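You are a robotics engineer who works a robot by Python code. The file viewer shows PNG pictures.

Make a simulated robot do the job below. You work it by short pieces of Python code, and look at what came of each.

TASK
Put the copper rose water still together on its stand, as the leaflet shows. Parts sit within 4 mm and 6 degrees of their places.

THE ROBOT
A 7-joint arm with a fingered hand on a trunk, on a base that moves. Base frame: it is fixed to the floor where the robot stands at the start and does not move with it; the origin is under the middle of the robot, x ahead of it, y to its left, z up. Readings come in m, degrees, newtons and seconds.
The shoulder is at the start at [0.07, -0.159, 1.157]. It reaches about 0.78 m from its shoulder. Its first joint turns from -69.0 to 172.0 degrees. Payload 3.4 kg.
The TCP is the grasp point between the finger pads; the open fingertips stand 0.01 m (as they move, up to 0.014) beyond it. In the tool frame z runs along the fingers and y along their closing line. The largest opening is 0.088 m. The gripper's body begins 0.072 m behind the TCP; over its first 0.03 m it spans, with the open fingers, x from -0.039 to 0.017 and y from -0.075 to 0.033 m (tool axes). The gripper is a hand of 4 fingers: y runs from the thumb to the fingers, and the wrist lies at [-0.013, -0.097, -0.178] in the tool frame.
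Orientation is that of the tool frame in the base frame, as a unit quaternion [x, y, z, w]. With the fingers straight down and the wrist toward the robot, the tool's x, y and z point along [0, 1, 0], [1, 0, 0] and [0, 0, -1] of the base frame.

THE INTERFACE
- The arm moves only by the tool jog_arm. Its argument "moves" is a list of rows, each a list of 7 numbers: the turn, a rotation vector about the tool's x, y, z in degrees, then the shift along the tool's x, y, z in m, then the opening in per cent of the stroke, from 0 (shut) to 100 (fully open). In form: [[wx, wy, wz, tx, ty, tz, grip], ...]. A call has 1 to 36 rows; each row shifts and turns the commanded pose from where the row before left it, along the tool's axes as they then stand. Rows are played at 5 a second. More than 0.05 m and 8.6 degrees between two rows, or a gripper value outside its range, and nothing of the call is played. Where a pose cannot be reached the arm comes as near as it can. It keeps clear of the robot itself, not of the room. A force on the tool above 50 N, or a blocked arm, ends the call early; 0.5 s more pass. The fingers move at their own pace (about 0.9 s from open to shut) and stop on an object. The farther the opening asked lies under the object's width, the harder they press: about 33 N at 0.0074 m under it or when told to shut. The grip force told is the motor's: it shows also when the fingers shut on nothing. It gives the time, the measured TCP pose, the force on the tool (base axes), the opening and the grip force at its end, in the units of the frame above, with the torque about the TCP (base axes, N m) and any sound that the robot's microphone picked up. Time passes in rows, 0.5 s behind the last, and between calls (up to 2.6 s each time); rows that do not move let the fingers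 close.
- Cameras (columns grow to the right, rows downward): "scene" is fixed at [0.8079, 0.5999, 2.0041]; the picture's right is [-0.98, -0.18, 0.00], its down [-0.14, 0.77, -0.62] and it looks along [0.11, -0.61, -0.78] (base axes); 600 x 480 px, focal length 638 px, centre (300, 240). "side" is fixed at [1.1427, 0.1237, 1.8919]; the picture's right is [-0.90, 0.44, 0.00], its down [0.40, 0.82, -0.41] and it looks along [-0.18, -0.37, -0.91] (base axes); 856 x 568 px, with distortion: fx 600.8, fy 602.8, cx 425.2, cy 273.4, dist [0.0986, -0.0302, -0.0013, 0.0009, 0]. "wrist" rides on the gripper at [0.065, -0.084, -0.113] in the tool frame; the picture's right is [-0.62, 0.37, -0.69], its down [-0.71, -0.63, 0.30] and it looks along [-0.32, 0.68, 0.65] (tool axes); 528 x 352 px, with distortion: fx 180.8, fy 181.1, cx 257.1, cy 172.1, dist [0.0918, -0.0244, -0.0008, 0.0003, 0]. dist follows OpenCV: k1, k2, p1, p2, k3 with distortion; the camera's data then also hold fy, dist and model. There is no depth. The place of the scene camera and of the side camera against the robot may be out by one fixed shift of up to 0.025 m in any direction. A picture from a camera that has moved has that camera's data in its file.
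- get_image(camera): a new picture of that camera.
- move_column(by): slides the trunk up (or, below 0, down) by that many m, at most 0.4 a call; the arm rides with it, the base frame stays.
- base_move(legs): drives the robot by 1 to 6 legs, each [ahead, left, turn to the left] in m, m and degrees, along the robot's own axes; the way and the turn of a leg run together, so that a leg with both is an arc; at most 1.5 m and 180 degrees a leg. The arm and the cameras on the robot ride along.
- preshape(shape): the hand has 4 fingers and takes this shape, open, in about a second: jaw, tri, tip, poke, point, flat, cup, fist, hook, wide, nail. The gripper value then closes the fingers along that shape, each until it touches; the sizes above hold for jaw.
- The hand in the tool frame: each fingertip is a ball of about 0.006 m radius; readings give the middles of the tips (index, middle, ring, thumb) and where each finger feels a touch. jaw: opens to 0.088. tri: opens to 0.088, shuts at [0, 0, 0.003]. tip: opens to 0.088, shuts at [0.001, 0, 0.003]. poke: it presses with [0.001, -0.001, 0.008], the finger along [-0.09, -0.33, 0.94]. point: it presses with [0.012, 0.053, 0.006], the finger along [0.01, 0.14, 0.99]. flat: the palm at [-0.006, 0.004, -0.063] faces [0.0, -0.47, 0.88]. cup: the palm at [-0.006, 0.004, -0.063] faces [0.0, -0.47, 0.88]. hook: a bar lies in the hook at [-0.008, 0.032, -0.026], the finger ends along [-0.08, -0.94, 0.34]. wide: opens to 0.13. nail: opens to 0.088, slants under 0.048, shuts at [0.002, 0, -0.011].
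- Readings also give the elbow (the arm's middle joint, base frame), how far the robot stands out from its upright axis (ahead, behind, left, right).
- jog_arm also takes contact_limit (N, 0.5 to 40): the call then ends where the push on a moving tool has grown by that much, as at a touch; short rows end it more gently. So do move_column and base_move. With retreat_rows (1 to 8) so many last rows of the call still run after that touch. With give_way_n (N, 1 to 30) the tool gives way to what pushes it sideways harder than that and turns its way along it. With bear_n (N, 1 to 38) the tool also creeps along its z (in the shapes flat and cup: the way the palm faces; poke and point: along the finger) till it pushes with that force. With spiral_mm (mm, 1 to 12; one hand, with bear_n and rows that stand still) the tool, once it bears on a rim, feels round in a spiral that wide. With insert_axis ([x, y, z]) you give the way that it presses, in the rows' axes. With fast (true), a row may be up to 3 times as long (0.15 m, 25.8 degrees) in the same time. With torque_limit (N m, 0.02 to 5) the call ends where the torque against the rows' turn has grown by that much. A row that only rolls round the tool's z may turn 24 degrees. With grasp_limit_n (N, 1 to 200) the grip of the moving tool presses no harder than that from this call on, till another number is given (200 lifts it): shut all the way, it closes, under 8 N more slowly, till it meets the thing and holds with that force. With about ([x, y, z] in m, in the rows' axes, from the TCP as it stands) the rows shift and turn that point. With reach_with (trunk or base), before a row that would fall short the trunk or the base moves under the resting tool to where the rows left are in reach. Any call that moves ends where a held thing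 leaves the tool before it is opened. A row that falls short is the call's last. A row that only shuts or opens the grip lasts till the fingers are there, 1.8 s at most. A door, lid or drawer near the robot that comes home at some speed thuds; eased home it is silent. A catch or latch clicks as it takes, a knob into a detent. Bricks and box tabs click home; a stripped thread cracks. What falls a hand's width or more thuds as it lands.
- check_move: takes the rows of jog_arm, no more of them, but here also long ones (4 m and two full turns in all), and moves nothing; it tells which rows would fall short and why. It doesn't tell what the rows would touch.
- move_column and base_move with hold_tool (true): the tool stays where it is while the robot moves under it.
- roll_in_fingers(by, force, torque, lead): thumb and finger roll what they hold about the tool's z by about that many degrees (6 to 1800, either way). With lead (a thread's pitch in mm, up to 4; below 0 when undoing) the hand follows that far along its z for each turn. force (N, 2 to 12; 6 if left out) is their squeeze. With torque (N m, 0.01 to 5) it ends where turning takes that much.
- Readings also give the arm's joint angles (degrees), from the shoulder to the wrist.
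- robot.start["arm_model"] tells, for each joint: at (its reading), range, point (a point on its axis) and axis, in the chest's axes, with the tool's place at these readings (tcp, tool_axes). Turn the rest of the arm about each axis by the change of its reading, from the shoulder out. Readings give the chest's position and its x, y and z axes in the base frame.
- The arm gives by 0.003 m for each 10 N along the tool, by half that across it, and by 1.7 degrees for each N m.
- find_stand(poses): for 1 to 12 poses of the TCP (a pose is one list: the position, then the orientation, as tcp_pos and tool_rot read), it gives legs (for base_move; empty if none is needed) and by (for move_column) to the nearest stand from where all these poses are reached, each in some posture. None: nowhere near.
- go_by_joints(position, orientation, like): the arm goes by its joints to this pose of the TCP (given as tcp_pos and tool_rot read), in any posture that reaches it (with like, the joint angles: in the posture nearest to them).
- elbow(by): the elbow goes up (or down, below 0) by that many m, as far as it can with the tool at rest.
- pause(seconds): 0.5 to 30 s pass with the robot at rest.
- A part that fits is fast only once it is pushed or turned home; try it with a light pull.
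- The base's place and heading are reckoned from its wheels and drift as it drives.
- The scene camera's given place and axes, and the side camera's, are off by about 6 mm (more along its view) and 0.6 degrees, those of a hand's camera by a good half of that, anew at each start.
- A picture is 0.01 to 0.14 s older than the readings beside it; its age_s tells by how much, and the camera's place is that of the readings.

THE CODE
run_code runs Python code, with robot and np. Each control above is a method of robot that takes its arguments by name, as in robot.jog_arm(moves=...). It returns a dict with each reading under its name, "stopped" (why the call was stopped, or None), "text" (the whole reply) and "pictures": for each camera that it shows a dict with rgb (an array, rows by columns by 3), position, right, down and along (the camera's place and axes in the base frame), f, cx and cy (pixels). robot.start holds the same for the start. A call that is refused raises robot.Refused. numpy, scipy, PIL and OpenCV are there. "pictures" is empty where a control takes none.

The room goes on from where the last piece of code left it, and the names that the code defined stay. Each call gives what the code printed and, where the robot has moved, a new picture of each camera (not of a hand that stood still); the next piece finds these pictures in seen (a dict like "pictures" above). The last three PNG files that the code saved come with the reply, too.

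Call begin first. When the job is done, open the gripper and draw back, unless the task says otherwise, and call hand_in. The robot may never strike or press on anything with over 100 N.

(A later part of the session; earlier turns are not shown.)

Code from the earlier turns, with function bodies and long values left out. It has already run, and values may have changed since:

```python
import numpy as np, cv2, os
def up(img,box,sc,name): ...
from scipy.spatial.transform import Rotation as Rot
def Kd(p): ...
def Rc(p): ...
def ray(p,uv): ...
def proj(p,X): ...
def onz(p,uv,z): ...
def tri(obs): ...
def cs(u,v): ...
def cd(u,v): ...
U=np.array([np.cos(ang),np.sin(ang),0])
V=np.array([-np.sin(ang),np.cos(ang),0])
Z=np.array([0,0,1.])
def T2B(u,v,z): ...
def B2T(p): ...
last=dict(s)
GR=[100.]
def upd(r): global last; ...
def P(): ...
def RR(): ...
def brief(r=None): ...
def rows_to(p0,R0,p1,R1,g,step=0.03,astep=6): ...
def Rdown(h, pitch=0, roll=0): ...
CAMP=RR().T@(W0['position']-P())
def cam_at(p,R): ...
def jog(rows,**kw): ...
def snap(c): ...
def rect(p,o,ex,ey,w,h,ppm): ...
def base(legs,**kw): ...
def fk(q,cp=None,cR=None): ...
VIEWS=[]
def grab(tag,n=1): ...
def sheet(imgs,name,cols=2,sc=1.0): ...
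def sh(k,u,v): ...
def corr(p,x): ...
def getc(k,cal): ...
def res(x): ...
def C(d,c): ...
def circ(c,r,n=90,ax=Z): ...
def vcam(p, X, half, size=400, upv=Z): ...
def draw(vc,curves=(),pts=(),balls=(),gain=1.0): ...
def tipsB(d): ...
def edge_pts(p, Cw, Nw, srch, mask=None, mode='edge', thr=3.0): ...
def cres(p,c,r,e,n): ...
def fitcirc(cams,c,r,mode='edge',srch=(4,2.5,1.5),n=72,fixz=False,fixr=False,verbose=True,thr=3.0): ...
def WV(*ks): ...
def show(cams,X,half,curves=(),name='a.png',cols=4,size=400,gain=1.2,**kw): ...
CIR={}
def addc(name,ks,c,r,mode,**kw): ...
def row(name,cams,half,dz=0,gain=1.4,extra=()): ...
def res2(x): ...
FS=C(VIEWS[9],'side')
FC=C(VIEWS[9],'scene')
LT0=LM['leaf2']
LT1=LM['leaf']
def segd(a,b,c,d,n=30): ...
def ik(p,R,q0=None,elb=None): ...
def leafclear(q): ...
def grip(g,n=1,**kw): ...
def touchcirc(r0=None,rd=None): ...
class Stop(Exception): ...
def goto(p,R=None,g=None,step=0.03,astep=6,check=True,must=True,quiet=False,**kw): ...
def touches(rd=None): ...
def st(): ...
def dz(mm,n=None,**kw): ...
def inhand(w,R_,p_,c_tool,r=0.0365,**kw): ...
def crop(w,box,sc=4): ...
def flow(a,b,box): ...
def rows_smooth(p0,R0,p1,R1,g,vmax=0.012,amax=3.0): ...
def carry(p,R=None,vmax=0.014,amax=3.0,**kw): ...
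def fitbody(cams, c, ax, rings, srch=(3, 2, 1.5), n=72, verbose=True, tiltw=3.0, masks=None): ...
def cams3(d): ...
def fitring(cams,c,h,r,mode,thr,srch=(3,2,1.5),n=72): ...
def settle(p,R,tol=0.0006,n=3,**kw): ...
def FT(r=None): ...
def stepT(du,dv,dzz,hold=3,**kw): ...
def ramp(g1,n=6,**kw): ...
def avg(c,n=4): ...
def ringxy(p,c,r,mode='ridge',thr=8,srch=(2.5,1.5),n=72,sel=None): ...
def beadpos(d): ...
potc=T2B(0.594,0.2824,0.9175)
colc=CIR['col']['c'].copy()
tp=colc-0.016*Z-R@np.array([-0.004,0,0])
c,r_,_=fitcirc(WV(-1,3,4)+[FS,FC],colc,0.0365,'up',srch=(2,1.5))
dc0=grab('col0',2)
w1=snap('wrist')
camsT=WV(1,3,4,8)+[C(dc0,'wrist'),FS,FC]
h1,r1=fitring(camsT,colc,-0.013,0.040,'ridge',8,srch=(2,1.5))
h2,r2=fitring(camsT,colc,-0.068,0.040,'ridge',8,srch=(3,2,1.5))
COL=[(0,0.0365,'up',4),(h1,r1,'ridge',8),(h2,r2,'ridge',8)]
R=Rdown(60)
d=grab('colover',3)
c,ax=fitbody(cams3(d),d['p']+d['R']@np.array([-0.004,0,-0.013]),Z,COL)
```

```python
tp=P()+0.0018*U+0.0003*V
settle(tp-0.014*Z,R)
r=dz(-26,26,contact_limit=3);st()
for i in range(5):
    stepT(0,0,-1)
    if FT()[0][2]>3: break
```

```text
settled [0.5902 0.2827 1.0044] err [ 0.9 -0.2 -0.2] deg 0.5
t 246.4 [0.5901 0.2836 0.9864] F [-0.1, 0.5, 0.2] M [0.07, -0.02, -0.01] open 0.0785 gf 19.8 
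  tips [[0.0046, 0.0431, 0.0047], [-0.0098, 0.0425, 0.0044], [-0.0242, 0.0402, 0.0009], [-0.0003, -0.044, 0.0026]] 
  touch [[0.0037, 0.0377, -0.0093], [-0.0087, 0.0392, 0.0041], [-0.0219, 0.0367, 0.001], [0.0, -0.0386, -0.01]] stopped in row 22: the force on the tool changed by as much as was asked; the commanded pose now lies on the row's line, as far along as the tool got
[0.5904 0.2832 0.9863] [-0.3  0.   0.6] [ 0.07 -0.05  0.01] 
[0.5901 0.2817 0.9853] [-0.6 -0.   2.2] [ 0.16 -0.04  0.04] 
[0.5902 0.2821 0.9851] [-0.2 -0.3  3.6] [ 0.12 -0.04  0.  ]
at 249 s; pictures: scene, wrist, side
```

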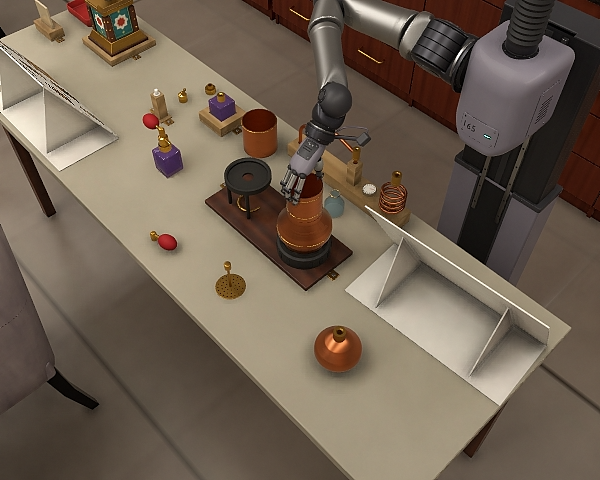

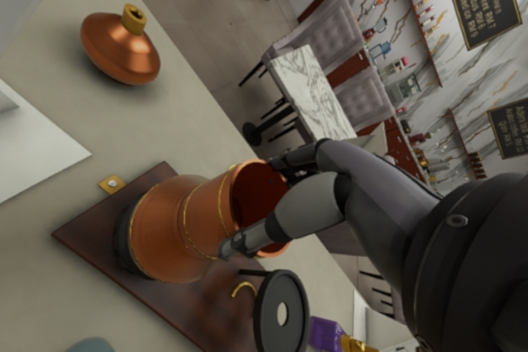

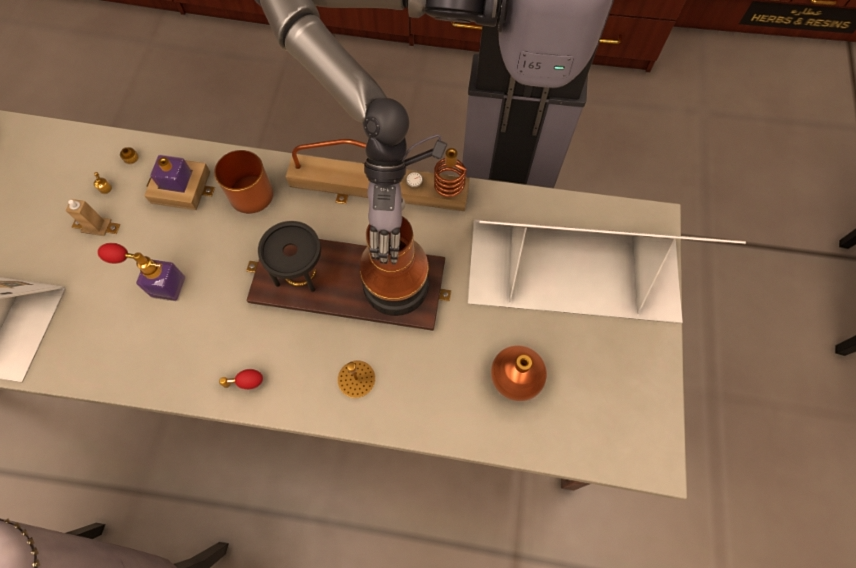

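```python
ramp(100);grip(100,3)
stepT(0,-1.5,1);st()
dz(25,10)
goto(T2B(0.66,0.30,1.13),Rdown(55));d2=grab('col on',3)
goto(T2B(0.70,0.36,1.16),Rdown(55));d1=grab('col on',3)
cams=[C(d1,'wrist'),C(d2,'wrist'),C(d1,'side'),C(d1,'scene')]
colc,r_,_=fitcirc(cams,np.r_[potc[:2],0.998],0.0365,'up',srch=(3,2,1.5))
for p in cams: fitcirc([p],colc,0.037,'up',srch=(3,2,1.5),fixz=True)
show(cams,colc-0.06*Z,0.09,[circ(colc+h*Z,r,50) for h,r,_,_ in COL],cols=4,size=400,gain=1.4);print(last['joint angles'])
```

```text
t 253.7 [0.5908 0.2831 0.984 ] F [-0.32, -0.1, -0.15] M [0.02, 0.0, 0.03] open 0.0864 gf 0.0 
  tips [[0.0056, 0.0488, 0.0019], [-0.0088, 0.0493, 0.0044], [-0.0239, 0.0492, 0.0005], [-0.0009, -0.0498, 0.001]] 
  touch None 
grip 100 open 0.0864 gf 0.0 tips [[0.0056, 0.0488, 0.0019], [-0.0088, 0.0493, 0.0044], [-0.0239, 0.0492, 0.0005], [-0.0009, -0.0498, 0.001]] F [-0.6, -0.3, 0.3] None {}
[0.5912 0.2808 0.9826] [0.  0.3 0.3] [0.   0.01 0.  ] 
t 255.4 [0.5912 0.2808 0.9826] F [0.22, 0.25, 0.28] M [0.01, 0.01, 0.0] open 0.0864 gf 0.0 
  tips [[0.0055, 0.05, 0.0025], [-0.0088, 0.0493, 0.0044], [-0.0239, 0.0492, 0.0005], [-0.0009, -0.0498, 0.001]] 
  touch [[0.0031, 0.0399, -0.011], None, None, None] 
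at [0.657  0.298  1.1321] err mm [ 3.6 -0.1 -2.1] deg 0.5 stop None F [-0.7, -1.0, -1.0] 
at [0.7006 0.3614 1.1568] err mm [-1.3 -0.8  3.2] deg 0.5 stop None F [-0.3, 0.3, -0.4] 
T [0.5968 0.2816 0.9957] r 0.0382 med|res| 0.36 [39, 47, 71, 70]
T [0.5976 0.2825 0.9957] r 0.0371 med|res| 0.10 [44]
T [0.5974 0.2837 0.9957] r 0.0371 med|res| 0.10 [71]
T [0.5961 0.2802 0.9957] r 0.0377 med|res| 0.24 [69]
T [0.5966 0.282  0.9957] r 0.0389 med|res| 0.11 [71]
[149.8, 80.2, 49.0, 107.2, 87.7, 71.7, -153.4]
at 261 s; pictures: scene, wrist, side, a.png
```

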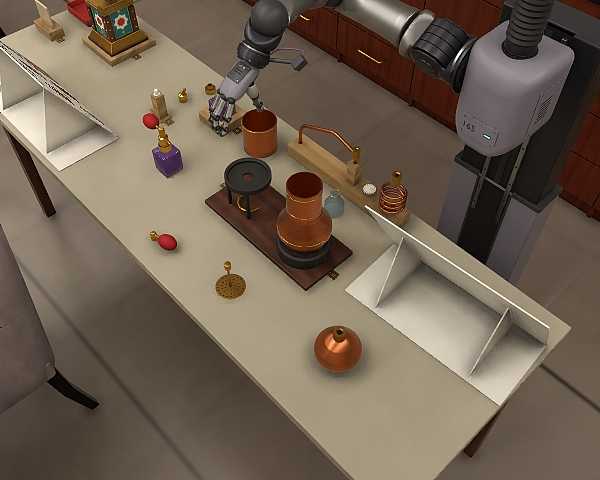

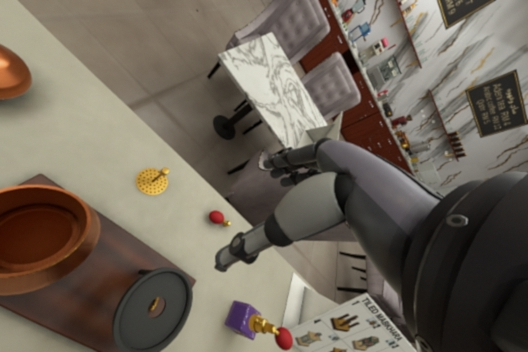

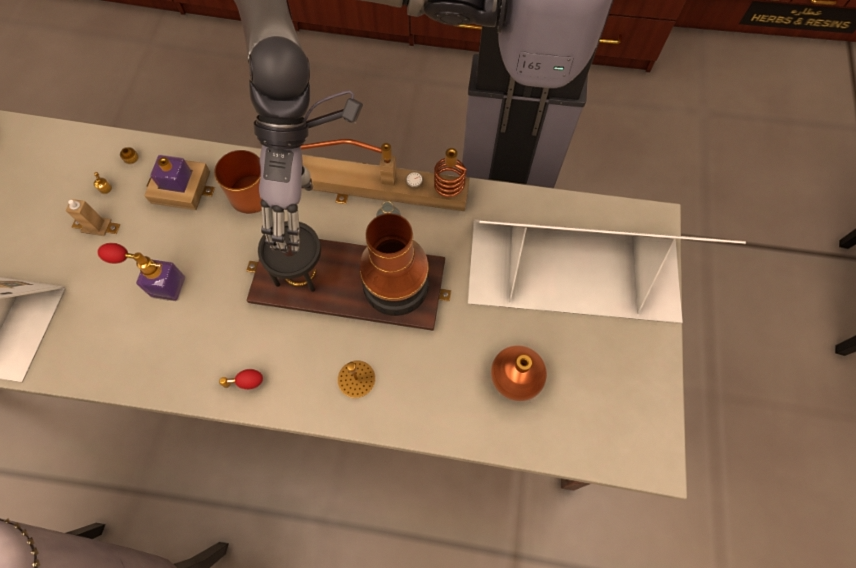

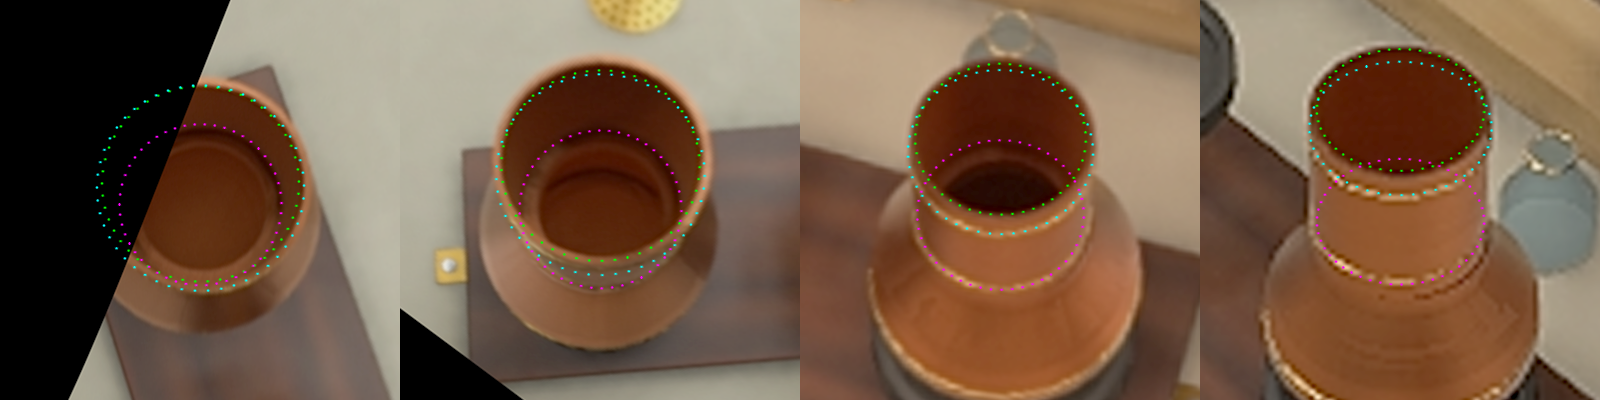

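```python
OBST={'stack':[np.r_[colc[:2]],0.042,0.998],'pot':[np.r_[potc[:2]],0.066,0.885],'tripod':[CIR['trip']['c'][:2],0.058,0.88]}
def armpts(q):
    p,R,pts=fk(q);cam=p+R@(CAMP+np.array([0.004,-0.007,-0.007]));t=np.linspace(0,1,12)[:,None]
    S={'upper':(pts[1]+t*(pts[3]-pts[1]),np.full(12,0.05)),'fore':(pts[3]+t*(pts[5]-pts[3]),np.r_[np.full(8,0.043),0.036,0.032,0.035,0.038]),
       'hand':(pts[5]+t*(p+R@np.array([-0.01,-0.015,-0.065])-pts[5]),np.full(12,0.037)),'cam':(cam+t*(pts[6]-cam),np.r_[0.025,0.025,np.full(10,0.015)])}
    return S
def clear(q,skip=()):
    out={}
    for part,(X,rad) in armpts(q).items():
        best=(9,'')
        for k,(xy,r,zt) in OBST.items():
            if k in skip: continue
            dd=(np.hypot(np.maximum(np.linalg.norm(X[:,:2]-xy,axis=1)-r,0),np.maximum(X[:,2]-zt,0))-rad).min()
            best=min(best,(dd,k))
        for f in np.linspace(0,1,8):
            a=LT0+f*(T2B(0.035,0.07,0.765)-LT0);b=LT1+f*(T2B(0.45,0.09,0.765)-LT1)
            t=np.clip((X-a)@(b-a)/((b-a)@(b-a)),0,1);dd=(np.linalg.norm(X-(a+t[:,None]*(b-a)),axis=1)-rad).min();best=min(best,(dd,'leaflet'))
        out[part]=(round(float(best[0])*1000),best[1])
    return out
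def ikpath(p,R,n=6,q=None):
    q=np.array(last['joint angles'] if q is None else q,float);p0,R0,_=fk(q);rv=Rot.from_matrix(R0.T@R).as_rotvec()
    for t in np.linspace(0,1,n+1)[1:]: q,e=ik(p0+t*(p-p0),R0@Rot.from_rotvec(rv*t).as_matrix(),q)
    return q,e
sv=CIR['sieve']['c'].copy()
for h in (55,75,90,100,110):
    q,e=ikpath(np.r_[sv[:2],0.848],Rdown(h));print(h,q.round(),round(e,1),clear(q))
show([C(dc0,'wrist'),C(VIEWS[2],'wrist'),C(VIEWS[4],'wrist')],sv+0.05*Z,0.06,[circ(sv+0.087*Z,0.007,24),circ(sv+0.073*Z,0.007,24),circ(sv,0.035,50)],cols=3,size=520,gain=1.2)
```

```text
55 [  95.   45.   45.   75.   66.   22. -122.] 0.0 {'upper': (192, 'stack'), 'fore': (39, 'stack'), 'hand': (42, 'stack'), 'cam': (45, 'stack')}
75 [  85.   51.   62.   73.   90.   21. -172.] 7.0 {'upper': (186, 'stack'), 'fore': (49, 'stack'), 'hand': (54, 'stack'), 'cam': (17, 'stack')}
90 [  97.   48.   41.   80.   90.   10. -172.] 35.3 {'upper': (206, 'stack'), 'fore': (30, 'stack'), 'hand': (31, 'stack'), 'cam': (-12, 'stack')}
100 [  98.   21.   -3.   52.   55.  -42. -106.] 0.0 {'upper': (167, 'stack'), 'fore': (73, 'stack'), 'hand': (104, 'pot'), 'cam': (34, 'stack')}
110 [  92.   19.   -8.   42.   56.  -54. -109.] 0.0 {'upper': (143, 'stack'), 'fore': (72, 'stack'), 'hand': (107, 'pot'), 'cam': (49, 'stack')}
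at 261 s; pictures: a.png
```

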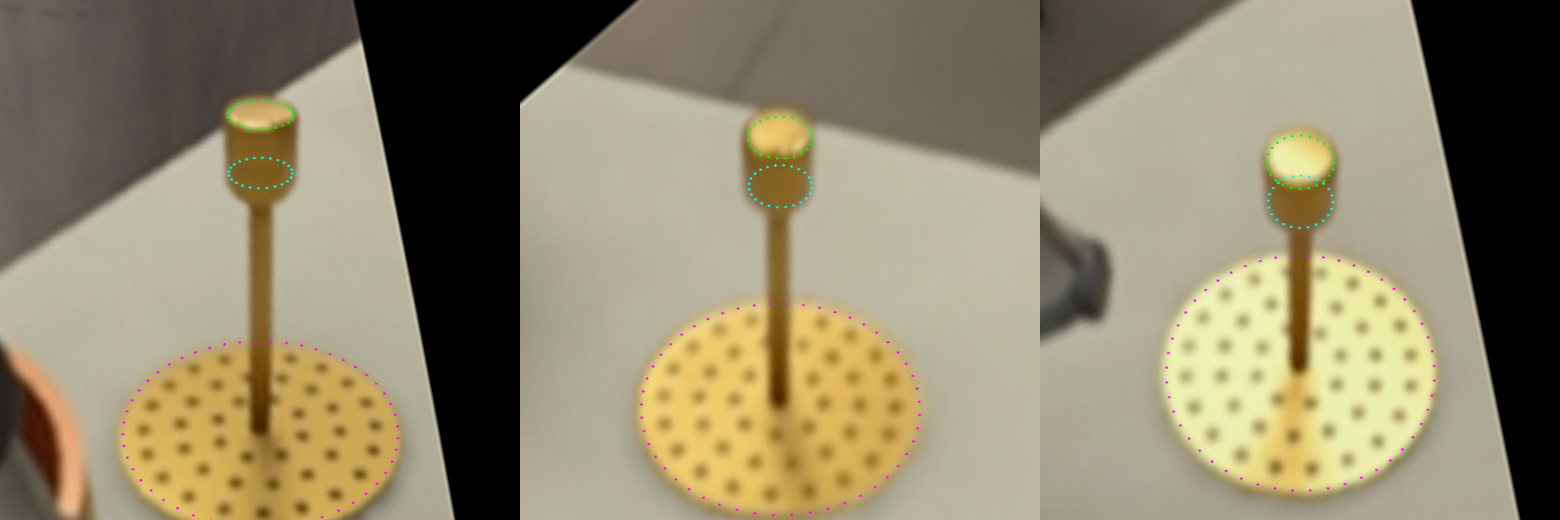

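```python
R=Rdown(52)
goto(np.r_[sv[:2],1.08],R);goto(np.r_[sv[:2],0.95],R);print(last['joint angles'],clear(last['joint angles']))
ims=[]
for shp in('tip','tri'):
    upd(robot.preshape(shape=shp));GR[0]=100
    for g in(45,18):
        grip(g,3);ims.append(crop(snap('wrist'),(200,130,340,270),3))
    grip(45,2)
sheet(ims,'a.png',4)
```

```text
at [0.6365 0.4807 1.079 ] err mm [0.4 0.6 1. ] deg 0.2 stop None F [-0.4, 0.8, 0.0] 
at [0.6363 0.4818 0.9524] err mm [-0.  -0.4 -2.4] deg 0.3 stop None F [0.8, 0.7, -0.1] 
[112.8, 49.2, 41.5, 86.1, 75.9, 32.8, -126.8] {'upper': (251, 'stack'), 'fore': (111, 'stack'), 'hand': (95, 'stack'), 'cam': (81, 'stack')}
grip 45 open 0.039 gf 0.1 tips [[0.0002, 0.0251, 0.003], [-0.006, -0.0032, -0.0395], [-0.0208, -0.006, -0.0471], [-0.0001, -0.0262, 0.0028]] F [-1.0, 0.0, -1.0] None {}
grip 18 open 0.017 gf 0.0 tips [[0.0005, 0.0135, 0.0026], [-0.0068, -0.0029, -0.0399], [-0.0207, -0.0054, -0.046], [0.001, -0.0145, 0.002]] F [0.0, -0.3, -0.3] None {}
grip 45 open 0.0393 gf 0.0 tips [[-0.0001, 0.0249, 0.0033], [-0.0068, -0.0029, -0.0399], [-0.0207, -0.0054, -0.046], [-0.001, -0.0264, 0.0016]] F [0.5, 0.3, 0.1] None {}
grip 45 open 0.039 gf 0.0 tips [[0.0076, 0.0255, 0.0033], [-0.0079, 0.0255, 0.003], [-0.0205, -0.0061, -0.0463], [-0.0001, -0.0262, 0.0019]] F [-0.9, 0.5, -0.2] None {}
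grip 18 open 0.0162 gf 0.1 tips [[0.0081, 0.0127, 0.0029], [-0.0086, 0.0134, 0.0026], [-0.0205, -0.0061, -0.0463], [0.0, -0.0144, 0.0007]] F [0.1, -0.4, 0.7] None {}
grip 45 open 0.0397 gf 0.1 tips [[0.0077, 0.0248, 0.0031], [-0.0077, 0.0257, 0.0028], [-0.0211, -0.0062, -0.0457], [0.0004, -0.0252, 0.0026]] F [0.0, 0.2, 1.3] None {}
at 275 s; pictures: scene, wrist, side, a.png
```

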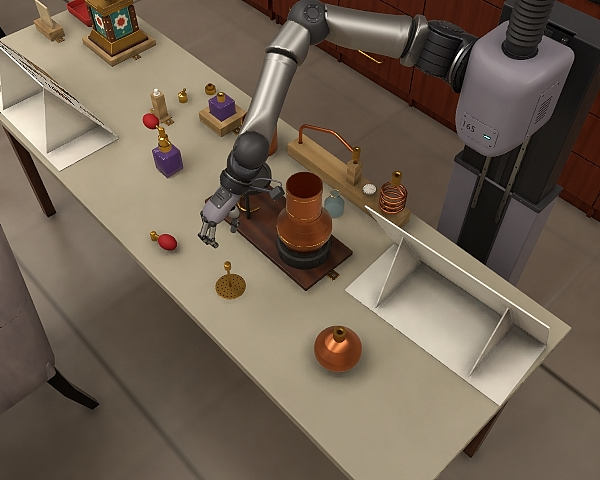

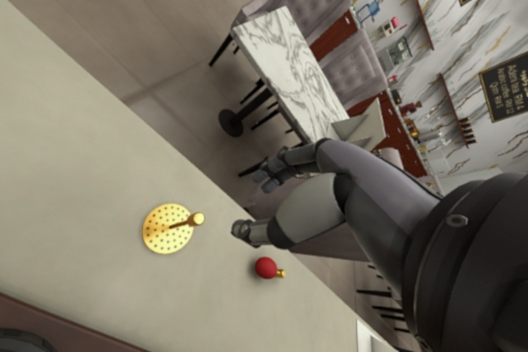

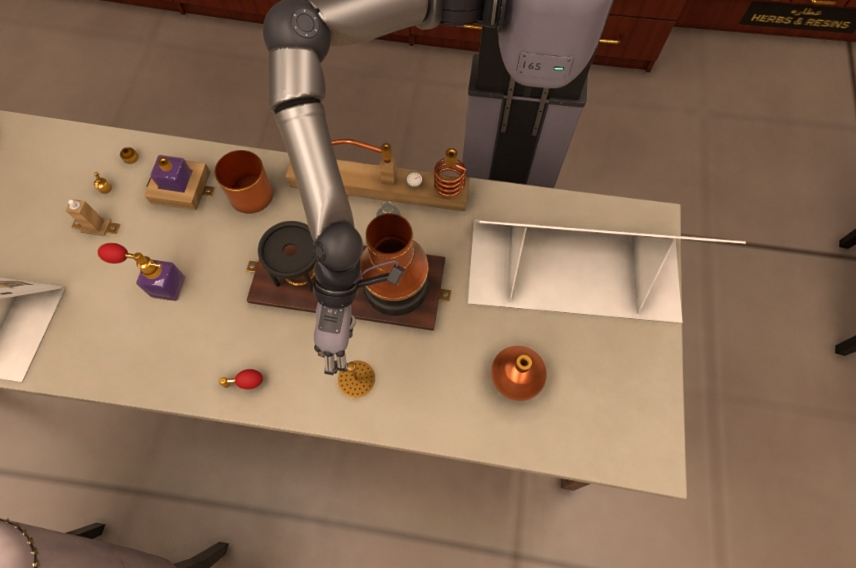

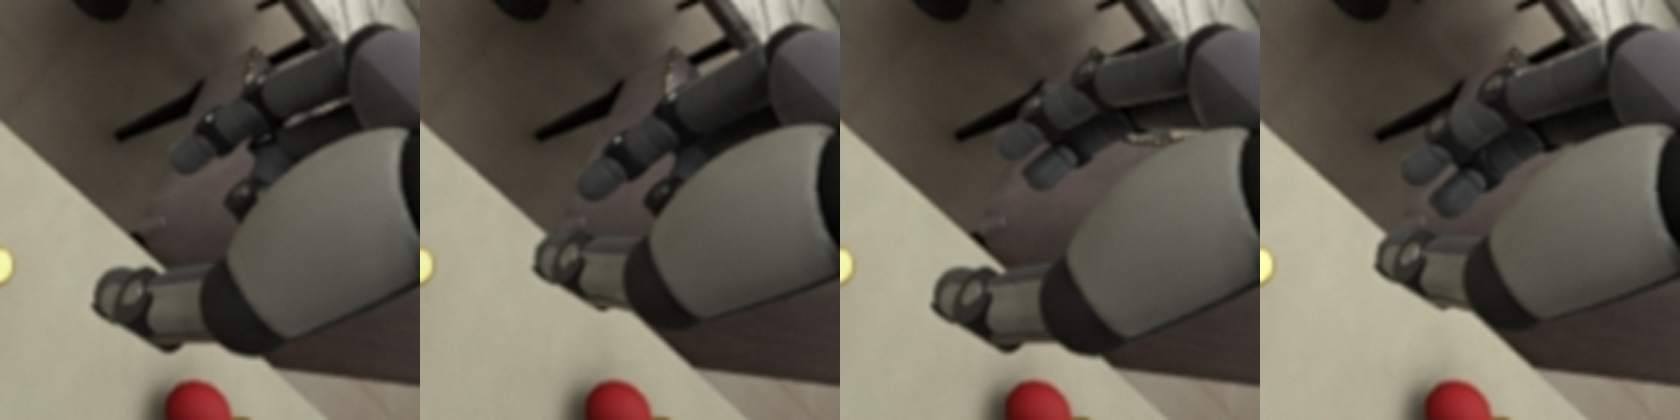

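```python
tp=np.r_[sv[:2],0.8455]-R@np.array([0,0.001,0])
goto(tp+0.035*Z,R,step=0.02,contact_limit=4);settle(tp+0.025*Z,R);print(clear(last['joint angles']))
goto(tp,R,step=0.004,contact_limit=3);settle(tp,R);print(clear(last['joint angles']))
ds0=grab('sv0',2)
grip(24,2,grasp_limit_n=8);grip(0,3);upd(robot.pause(seconds=1));st()
ds1=grab('sv1',2)
SV=lambda c,ax=Z:[circ(c,0.035,50,ax),circ(c+0.088*ax,0.008,20,ax),circ(c+0.071*ax,0.008,20,ax)]
show([C(ds0,'wrist'),C(ds1,'wrist'),C(ds1,'scene')],sv+0.05*Z,0.065,SV(sv),cols=3,size=520,gain=1.2)
```

```text
at [0.6372 0.4802 0.8788] err mm [-0.5  0.6  1.7] deg 0.5 stop None F [0.8, -0.6, 0.2] 
settled [0.6364 0.4797 0.8708] err [ 0.5  0.6 -0.3] deg 0.5
{'upper': (209, 'stack'), 'fore': (46, 'stack'), 'hand': (47, 'stack'), 'cam': (48, 'stack')}
at [0.6364 0.4795 0.8446] err mm [0.6 0.7 0.9] deg 0.5 stop None F [-0.8, 0.2, 0.0] 
settled [0.6364 0.4803 0.845 ] err [0.2 0.1 0.5] deg 0.3
{'upper': (194, 'stack'), 'fore': (35, 'stack'), 'hand': (37, 'stack'), 'cam': (50, 'stack')}
grip 24 open 0.0222 gf 0.1 tips [[0.0083, 0.0163, 0.003], [-0.0068, 0.0162, 0.0025], [-0.0211, -0.0062, -0.0457], [-0.0002, -0.0169, 0.0014]] F [-0.3, -0.1, -0.4] None {}
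grip 0 open 0.0088 gf 8.5 tips [[0.0081, 0.0093, 0.0041], [-0.0064, 0.0093, 0.0033], [-0.021, -0.0059, -0.0512], [-0.0007, -0.0116, 0.0011]] F [-0.1, 0.4, 0.1] None {'touch': [[0.0048, 0.0066, 0.0037], [-0.005, 0.0066, 0.0031], None, [0.0004, -0.0075, 0.0018]]}
t 287.8 [0.6368 0.4805 0.8452] F [-0.16, -0.07, 0.18] M [0.0, -0.02, -0.02] open 0.0088 gf 7.6 
  tips [[0.0081, 0.0093, 0.0041], [-0.0064, 0.0093, 0.0033], [-0.021, -0.0038, -0.0541], [-0.0007, -0.0116, 0.0011]] 
  touch [[0.005, 0.0073, 0.0038], [-0.0052, 0.0069, 0.0028], None, [0.0, -0.007, 0.0025]]
at 288 s; pictures: scene, wrist, side, a.png
```

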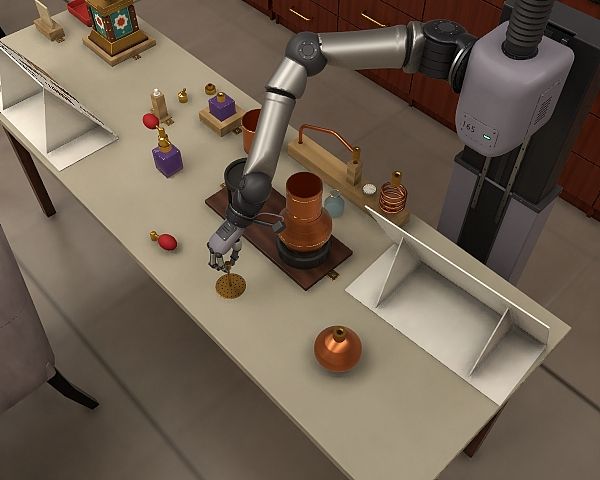

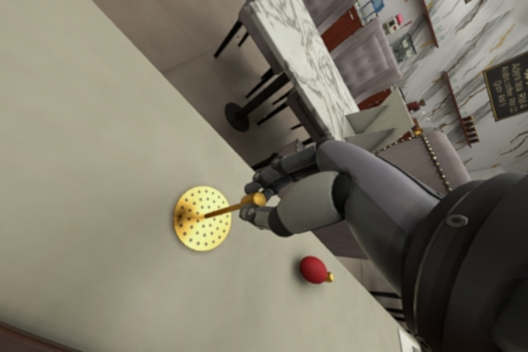

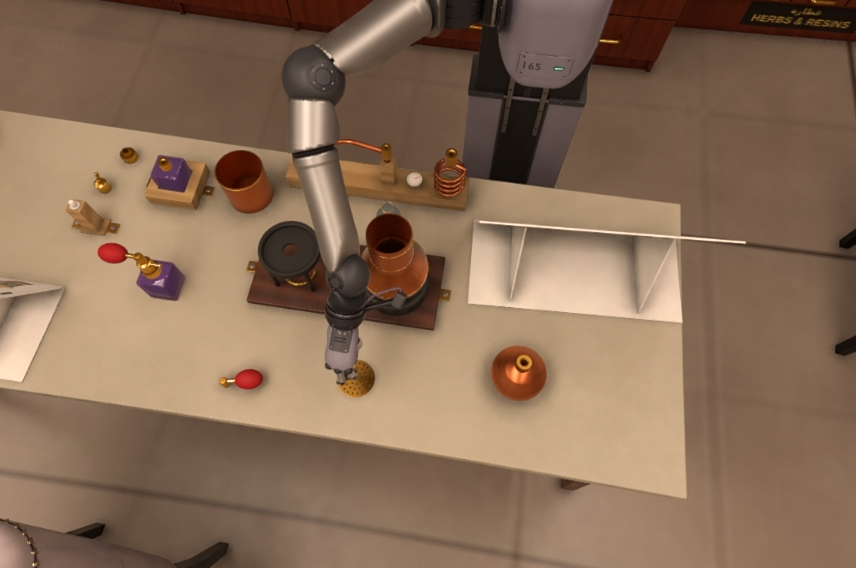

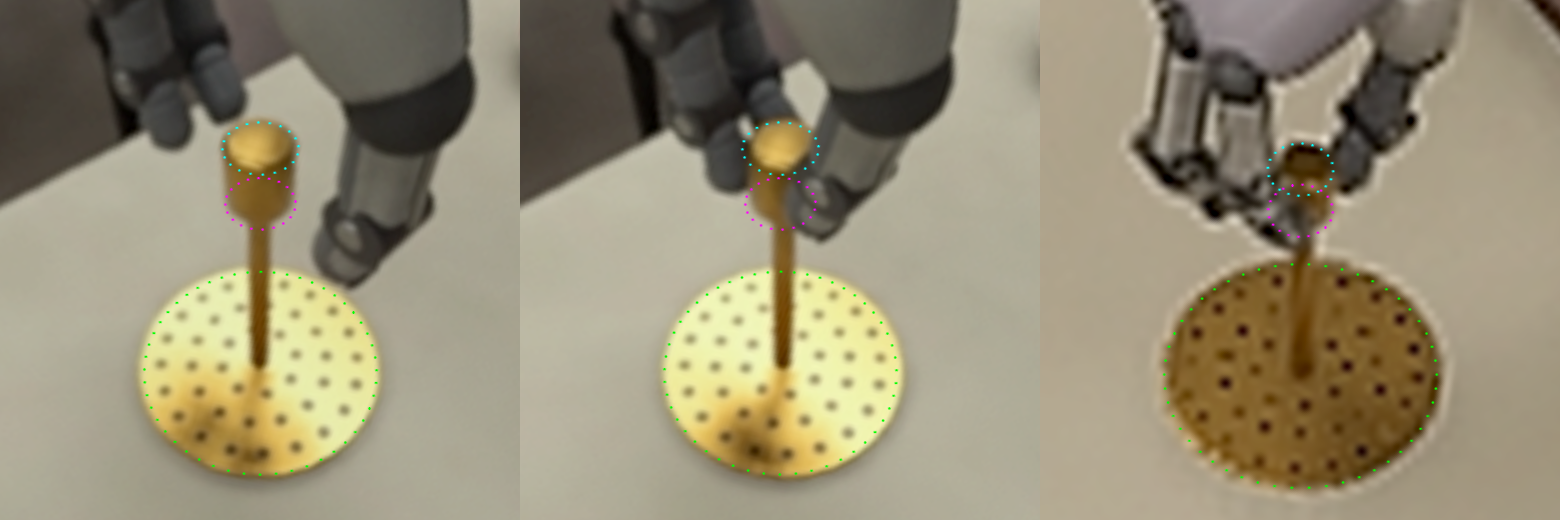

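```python
dz(8);st()
carry(np.r_[P()[:2],1.10],R,vmax=0.02)
carry(np.r_[colc[:2],1.095],Rdown(55));R=Rdown(55);st()
d=grab('svover',3)
c0=d['p']+d['R']@(ds1['R'].T@(sv-ds1['p']))
c,r_,_=fitcirc(cams3(d),c0,0.0354,'down',srch=(4,3,2,1.5),fixr=True)
for p in cams3(d): fitcirc([p],c,0.0354,'down',srch=(2,1.5),fixz=True)
print('expected',B2T(c0),'col',B2T(colc))
show(cams3(d),c+0.02*Z,0.08,SV(c)+[circ(colc,0.037,50)],cols=3,size=520,gain=1.2)
```

```text
t 289.4 [0.6371 0.4797 0.8528] F [1.0, 0.2, -1.2] M [0.02, -0.01, -0.06] open 0.0086 gf 8.1 
  tips [[0.0081, 0.0093, 0.0041], [-0.0072, 0.0119, 0.0026], [-0.021, -0.0038, -0.0541], [-0.0007, -0.0116, 0.0011]] 
  touch [[0.005, 0.0062, 0.0037], [-0.0046, 0.0075, 0.0029], None, [0.0001, -0.0066, 0.0018]] 
at [0.636  0.48   1.1009] err mm [ 0.7 -0.9 -0.9] deg 0.3 F [-0.1, 0.7, -1.7] open 0.0086 gf 7.8 J [128.6, 52.2, 47.3, 87.0, 91.5, 50.0, -142.2] 
at [0.6002 0.2799 1.0946] err mm [-1.8  3.3  0.4] deg 0.2 F [0.3, 0.0, -0.8] open 0.0086 gf 7.7 J [153.1, 87.9, 42.4, 138.3, 73.9, 75.7, -127.3] 
t 298.5 [0.6002 0.2799 1.0946] F [0.3, 0.0, -0.8] M [0.0, -0.02, 0.01] open 0.0086 gf 7.7 
  tips [[0.008, 0.0077, 0.0041], [-0.0079, 0.0097, 0.004], [-0.021, -0.0038, -0.0541], [-0.0007, -0.0116, 0.0011]] 
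  touch [[0.0052, 0.0064, 0.0033], [-0.006, 0.0069, 0.003], None, [0.0005, -0.007, 0.0025]] 
T [0.6    0.2794 1.0122] r 0.0354 med|res| 0.31 [48, 42, 46]
T [0.6015 0.2799 1.0122] r 0.0365 med|res| 0.19 [60]
T [0.5995 0.2786 1.0122] r 0.0358 med|res| 0.09 [43]
T [0.5984 0.2815 1.0122] r 0.0339 med|res| 0.29 [61]
expected [0.5998 0.2802 1.0153] col [0.5968 0.2816 0.9957]
at 299 s; pictures: scene, wrist, side, a.png
```

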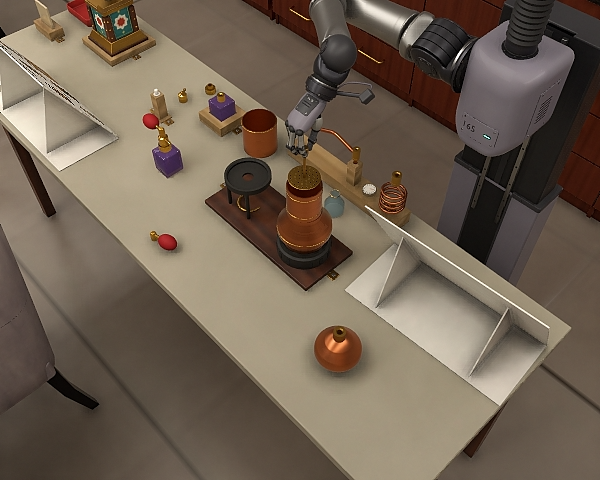

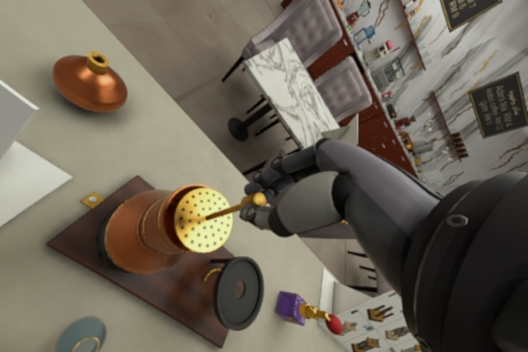

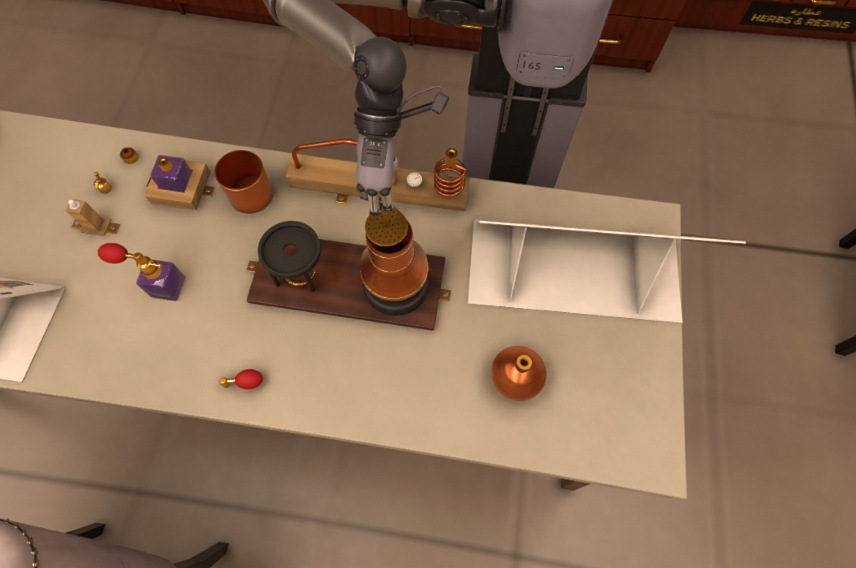

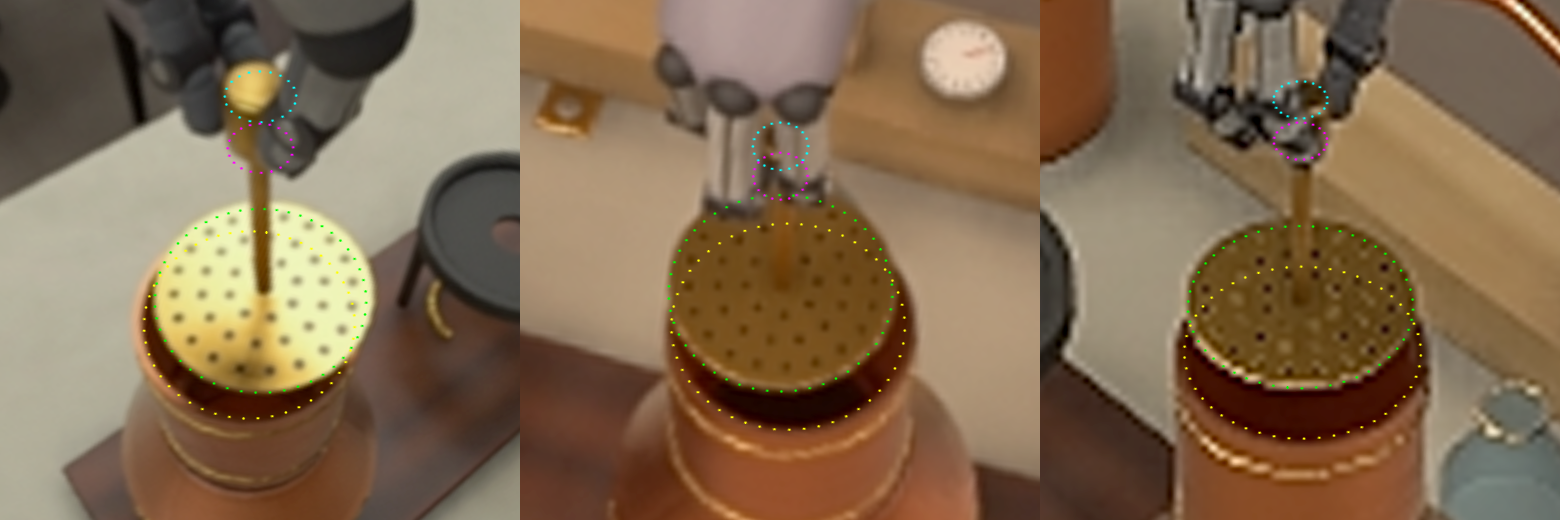

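```python
tp=P()-0.0037*U+0.0023*V
settle(tp-0.008*Z,R)
r=goto(np.r_[tp[:2],1.066],R,step=0.002,contact_limit=2.5,must=False)
if not r['stopped']:
    settle(np.r_[tp[:2],1.06],R)
    r=goto(np.r_[tp[:2],1.025],R,step=0.004,contact_limit=2.5,must=False)
    if not r['stopped']:
        settle(np.r_[tp[:2],1.02],R)
        r=goto(np.r_[tp[:2],0.995],R,step=0.001,contact_limit=2.5,must=False)
st();d=grab('svin',2)
show(cams3(d),colc,0.07,[circ(colc,0.037,50)],cols=3,size=520,gain=1.5)
```

```text
settled [0.5974 0.2828 1.0862] err [-1.2 -0.1  0.4] deg 0.1
at [0.5976 0.2807 1.0666] err mm [-0.1  1.8 -0.6] deg 0.1 stop None F [1.0, -0.5, -0.8] 
settled [0.5966 0.282  1.0595] err [-0.1  0.1  0.5] deg 0.2
at [0.596  0.282  1.0266] err mm [ 0.4 -0.2 -1.6] deg 0.6 stop None F [0.0, 0.3, 0.5] 
settled [0.5981 0.2826 1.0219] err [-1.6  0.5 -1.9] deg 0.1
at [0.5934 0.2804 1.0008] err mm [ 3.5 -0.4 -5.8] deg 0.1 stop stopped in row 24: the force on the tool changed by as much as was asked; the commanded pose now lies on the row's line, as far along as the tool got F [-0.5, -0.5, -0.6] 
t 316.1 [0.5934 0.2804 1.0008] F [-0.5, -0.5, -0.6] M [0.0, -0.01, -0.01] open 0.009 gf 7.9 
  tips [[0.0071, 0.0095, 0.0043], [-0.007, 0.0115, 0.0027], [-0.021, -0.0038, -0.0541], [-0.0007, -0.0116, 0.0011]] 
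  touch [[0.0049, 0.0062, 0.0039], [-0.0046, 0.0077, 0.0041], None, [0.0001, -0.0071, 0.0018]] stopped in row 24: the force on the tool changed by as much as was asked; the commanded pose now lies on the row's line, as far along as the tool got
at 317 s; pictures: scene, wrist, side, a.png
```

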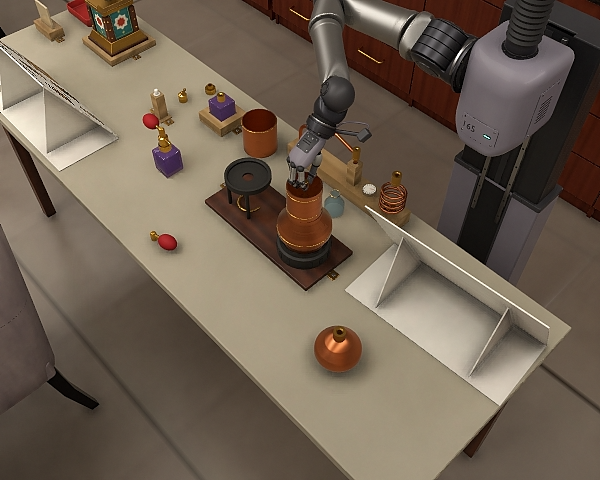

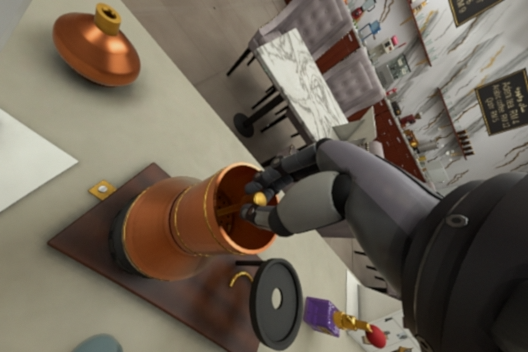

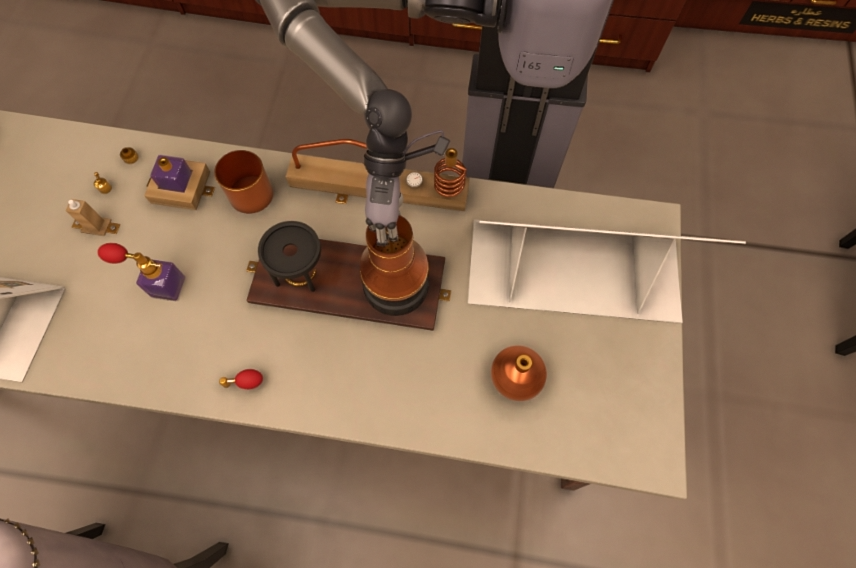

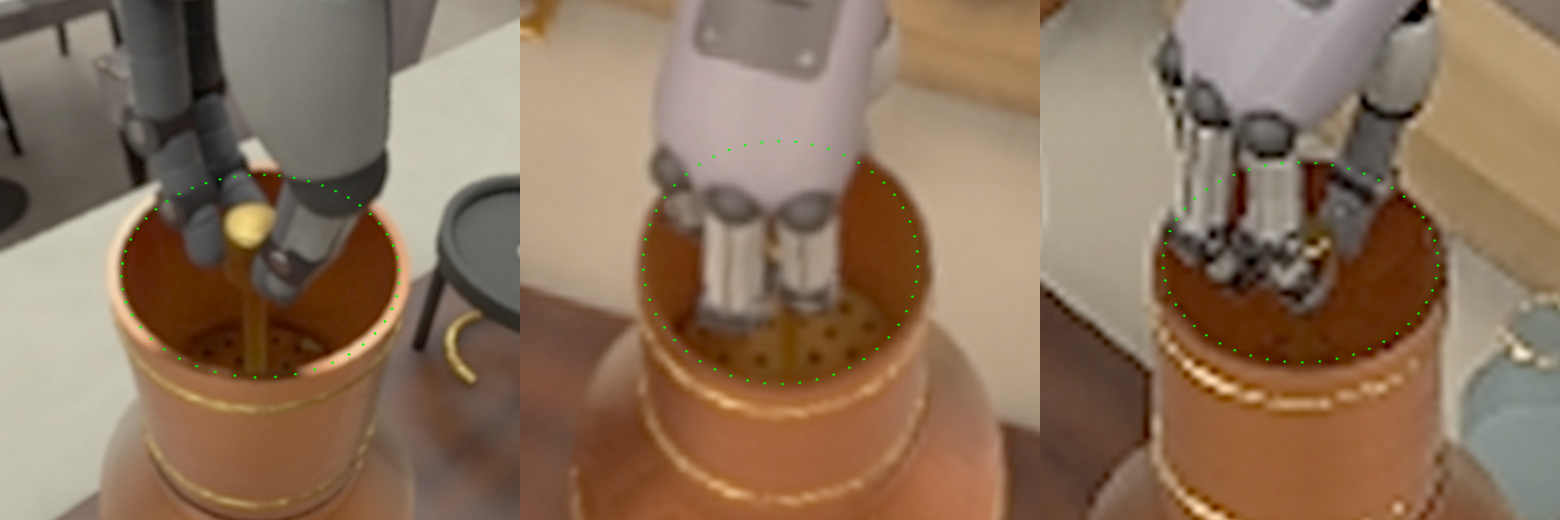

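```python
stepT(2,1,0)
for i in range(4):
    stepT(0,0,-1)
    if FT()[0][2]>1.5: break
if FT()[0][2]>1.0:
    ramp(32,3);grip(32,3)
    dz(30,10)
    goto(T2B(0.66,0.33,1.13),Rdown(55));d1=grab('sv on',3)
    cams=cams3(d1)
    c,r_,_=fitcirc(cams,colc,0.037,'up',srch=(3,2,1.5),fixz=True)
    for p in cams: fitcirc([p],colc,0.037,'up',srch=(3,2,1.5),fixz=True)
    show(cams,colc-0.02*Z,0.07,SV(np.r_[colc[:2],0.921])+[circ(colc,0.037,50)],cols=3,size=520,gain=1.5)
```

```text
[0.5964 0.283  1.0014] [-0.6 -0.   0.6] [-0.01 -0.01  0.01] 
[0.597  0.2829 1.0011] [-1.3 -0.3  2.6] [ 0.03 -0.03  0.02] 
t 320.1 [0.597  0.2829 0.9997] F [-0.18, 0.07, 0.88] M [0.02, -0.01, -0.01] open 0.0295 gf 0.1 
  tips [[0.0078, 0.0204, 0.0032], [-0.0074, 0.0199, 0.0034], [-0.0209, -0.0062, -0.0467], [-0.0003, -0.0212, 0.002]] 
  touch None 
grip 32 open 0.0295 gf 0.0 tips [[0.0078, 0.0204, 0.0032], [-0.0074, 0.0199, 0.0034], [-0.0209, -0.0062, -0.0467], [-0.0003, -0.0212, 0.002]] F [-0.1, 0.4, 0.0] None {}
at [0.6608 0.3303 1.1299] err mm [-0.9  0.2  0.1] deg 0.2 stop None F [-0.3, -0.3, 0.2] 
T [0.5974 0.2829 0.9957] r 0.0374 med|res| 0.44 [68, 48, 66]
T [0.5972 0.2831 0.9957] r 0.0371 med|res| 0.10 [70]
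T [0.5962 0.2804 0.9957] r 0.0383 med|res| 0.26 [70]
T [0.5964 0.282  0.9957] r 0.0391 med|res| 0.11 [71]
at 325 s; pictures: scene, wrist, side, a.png
```

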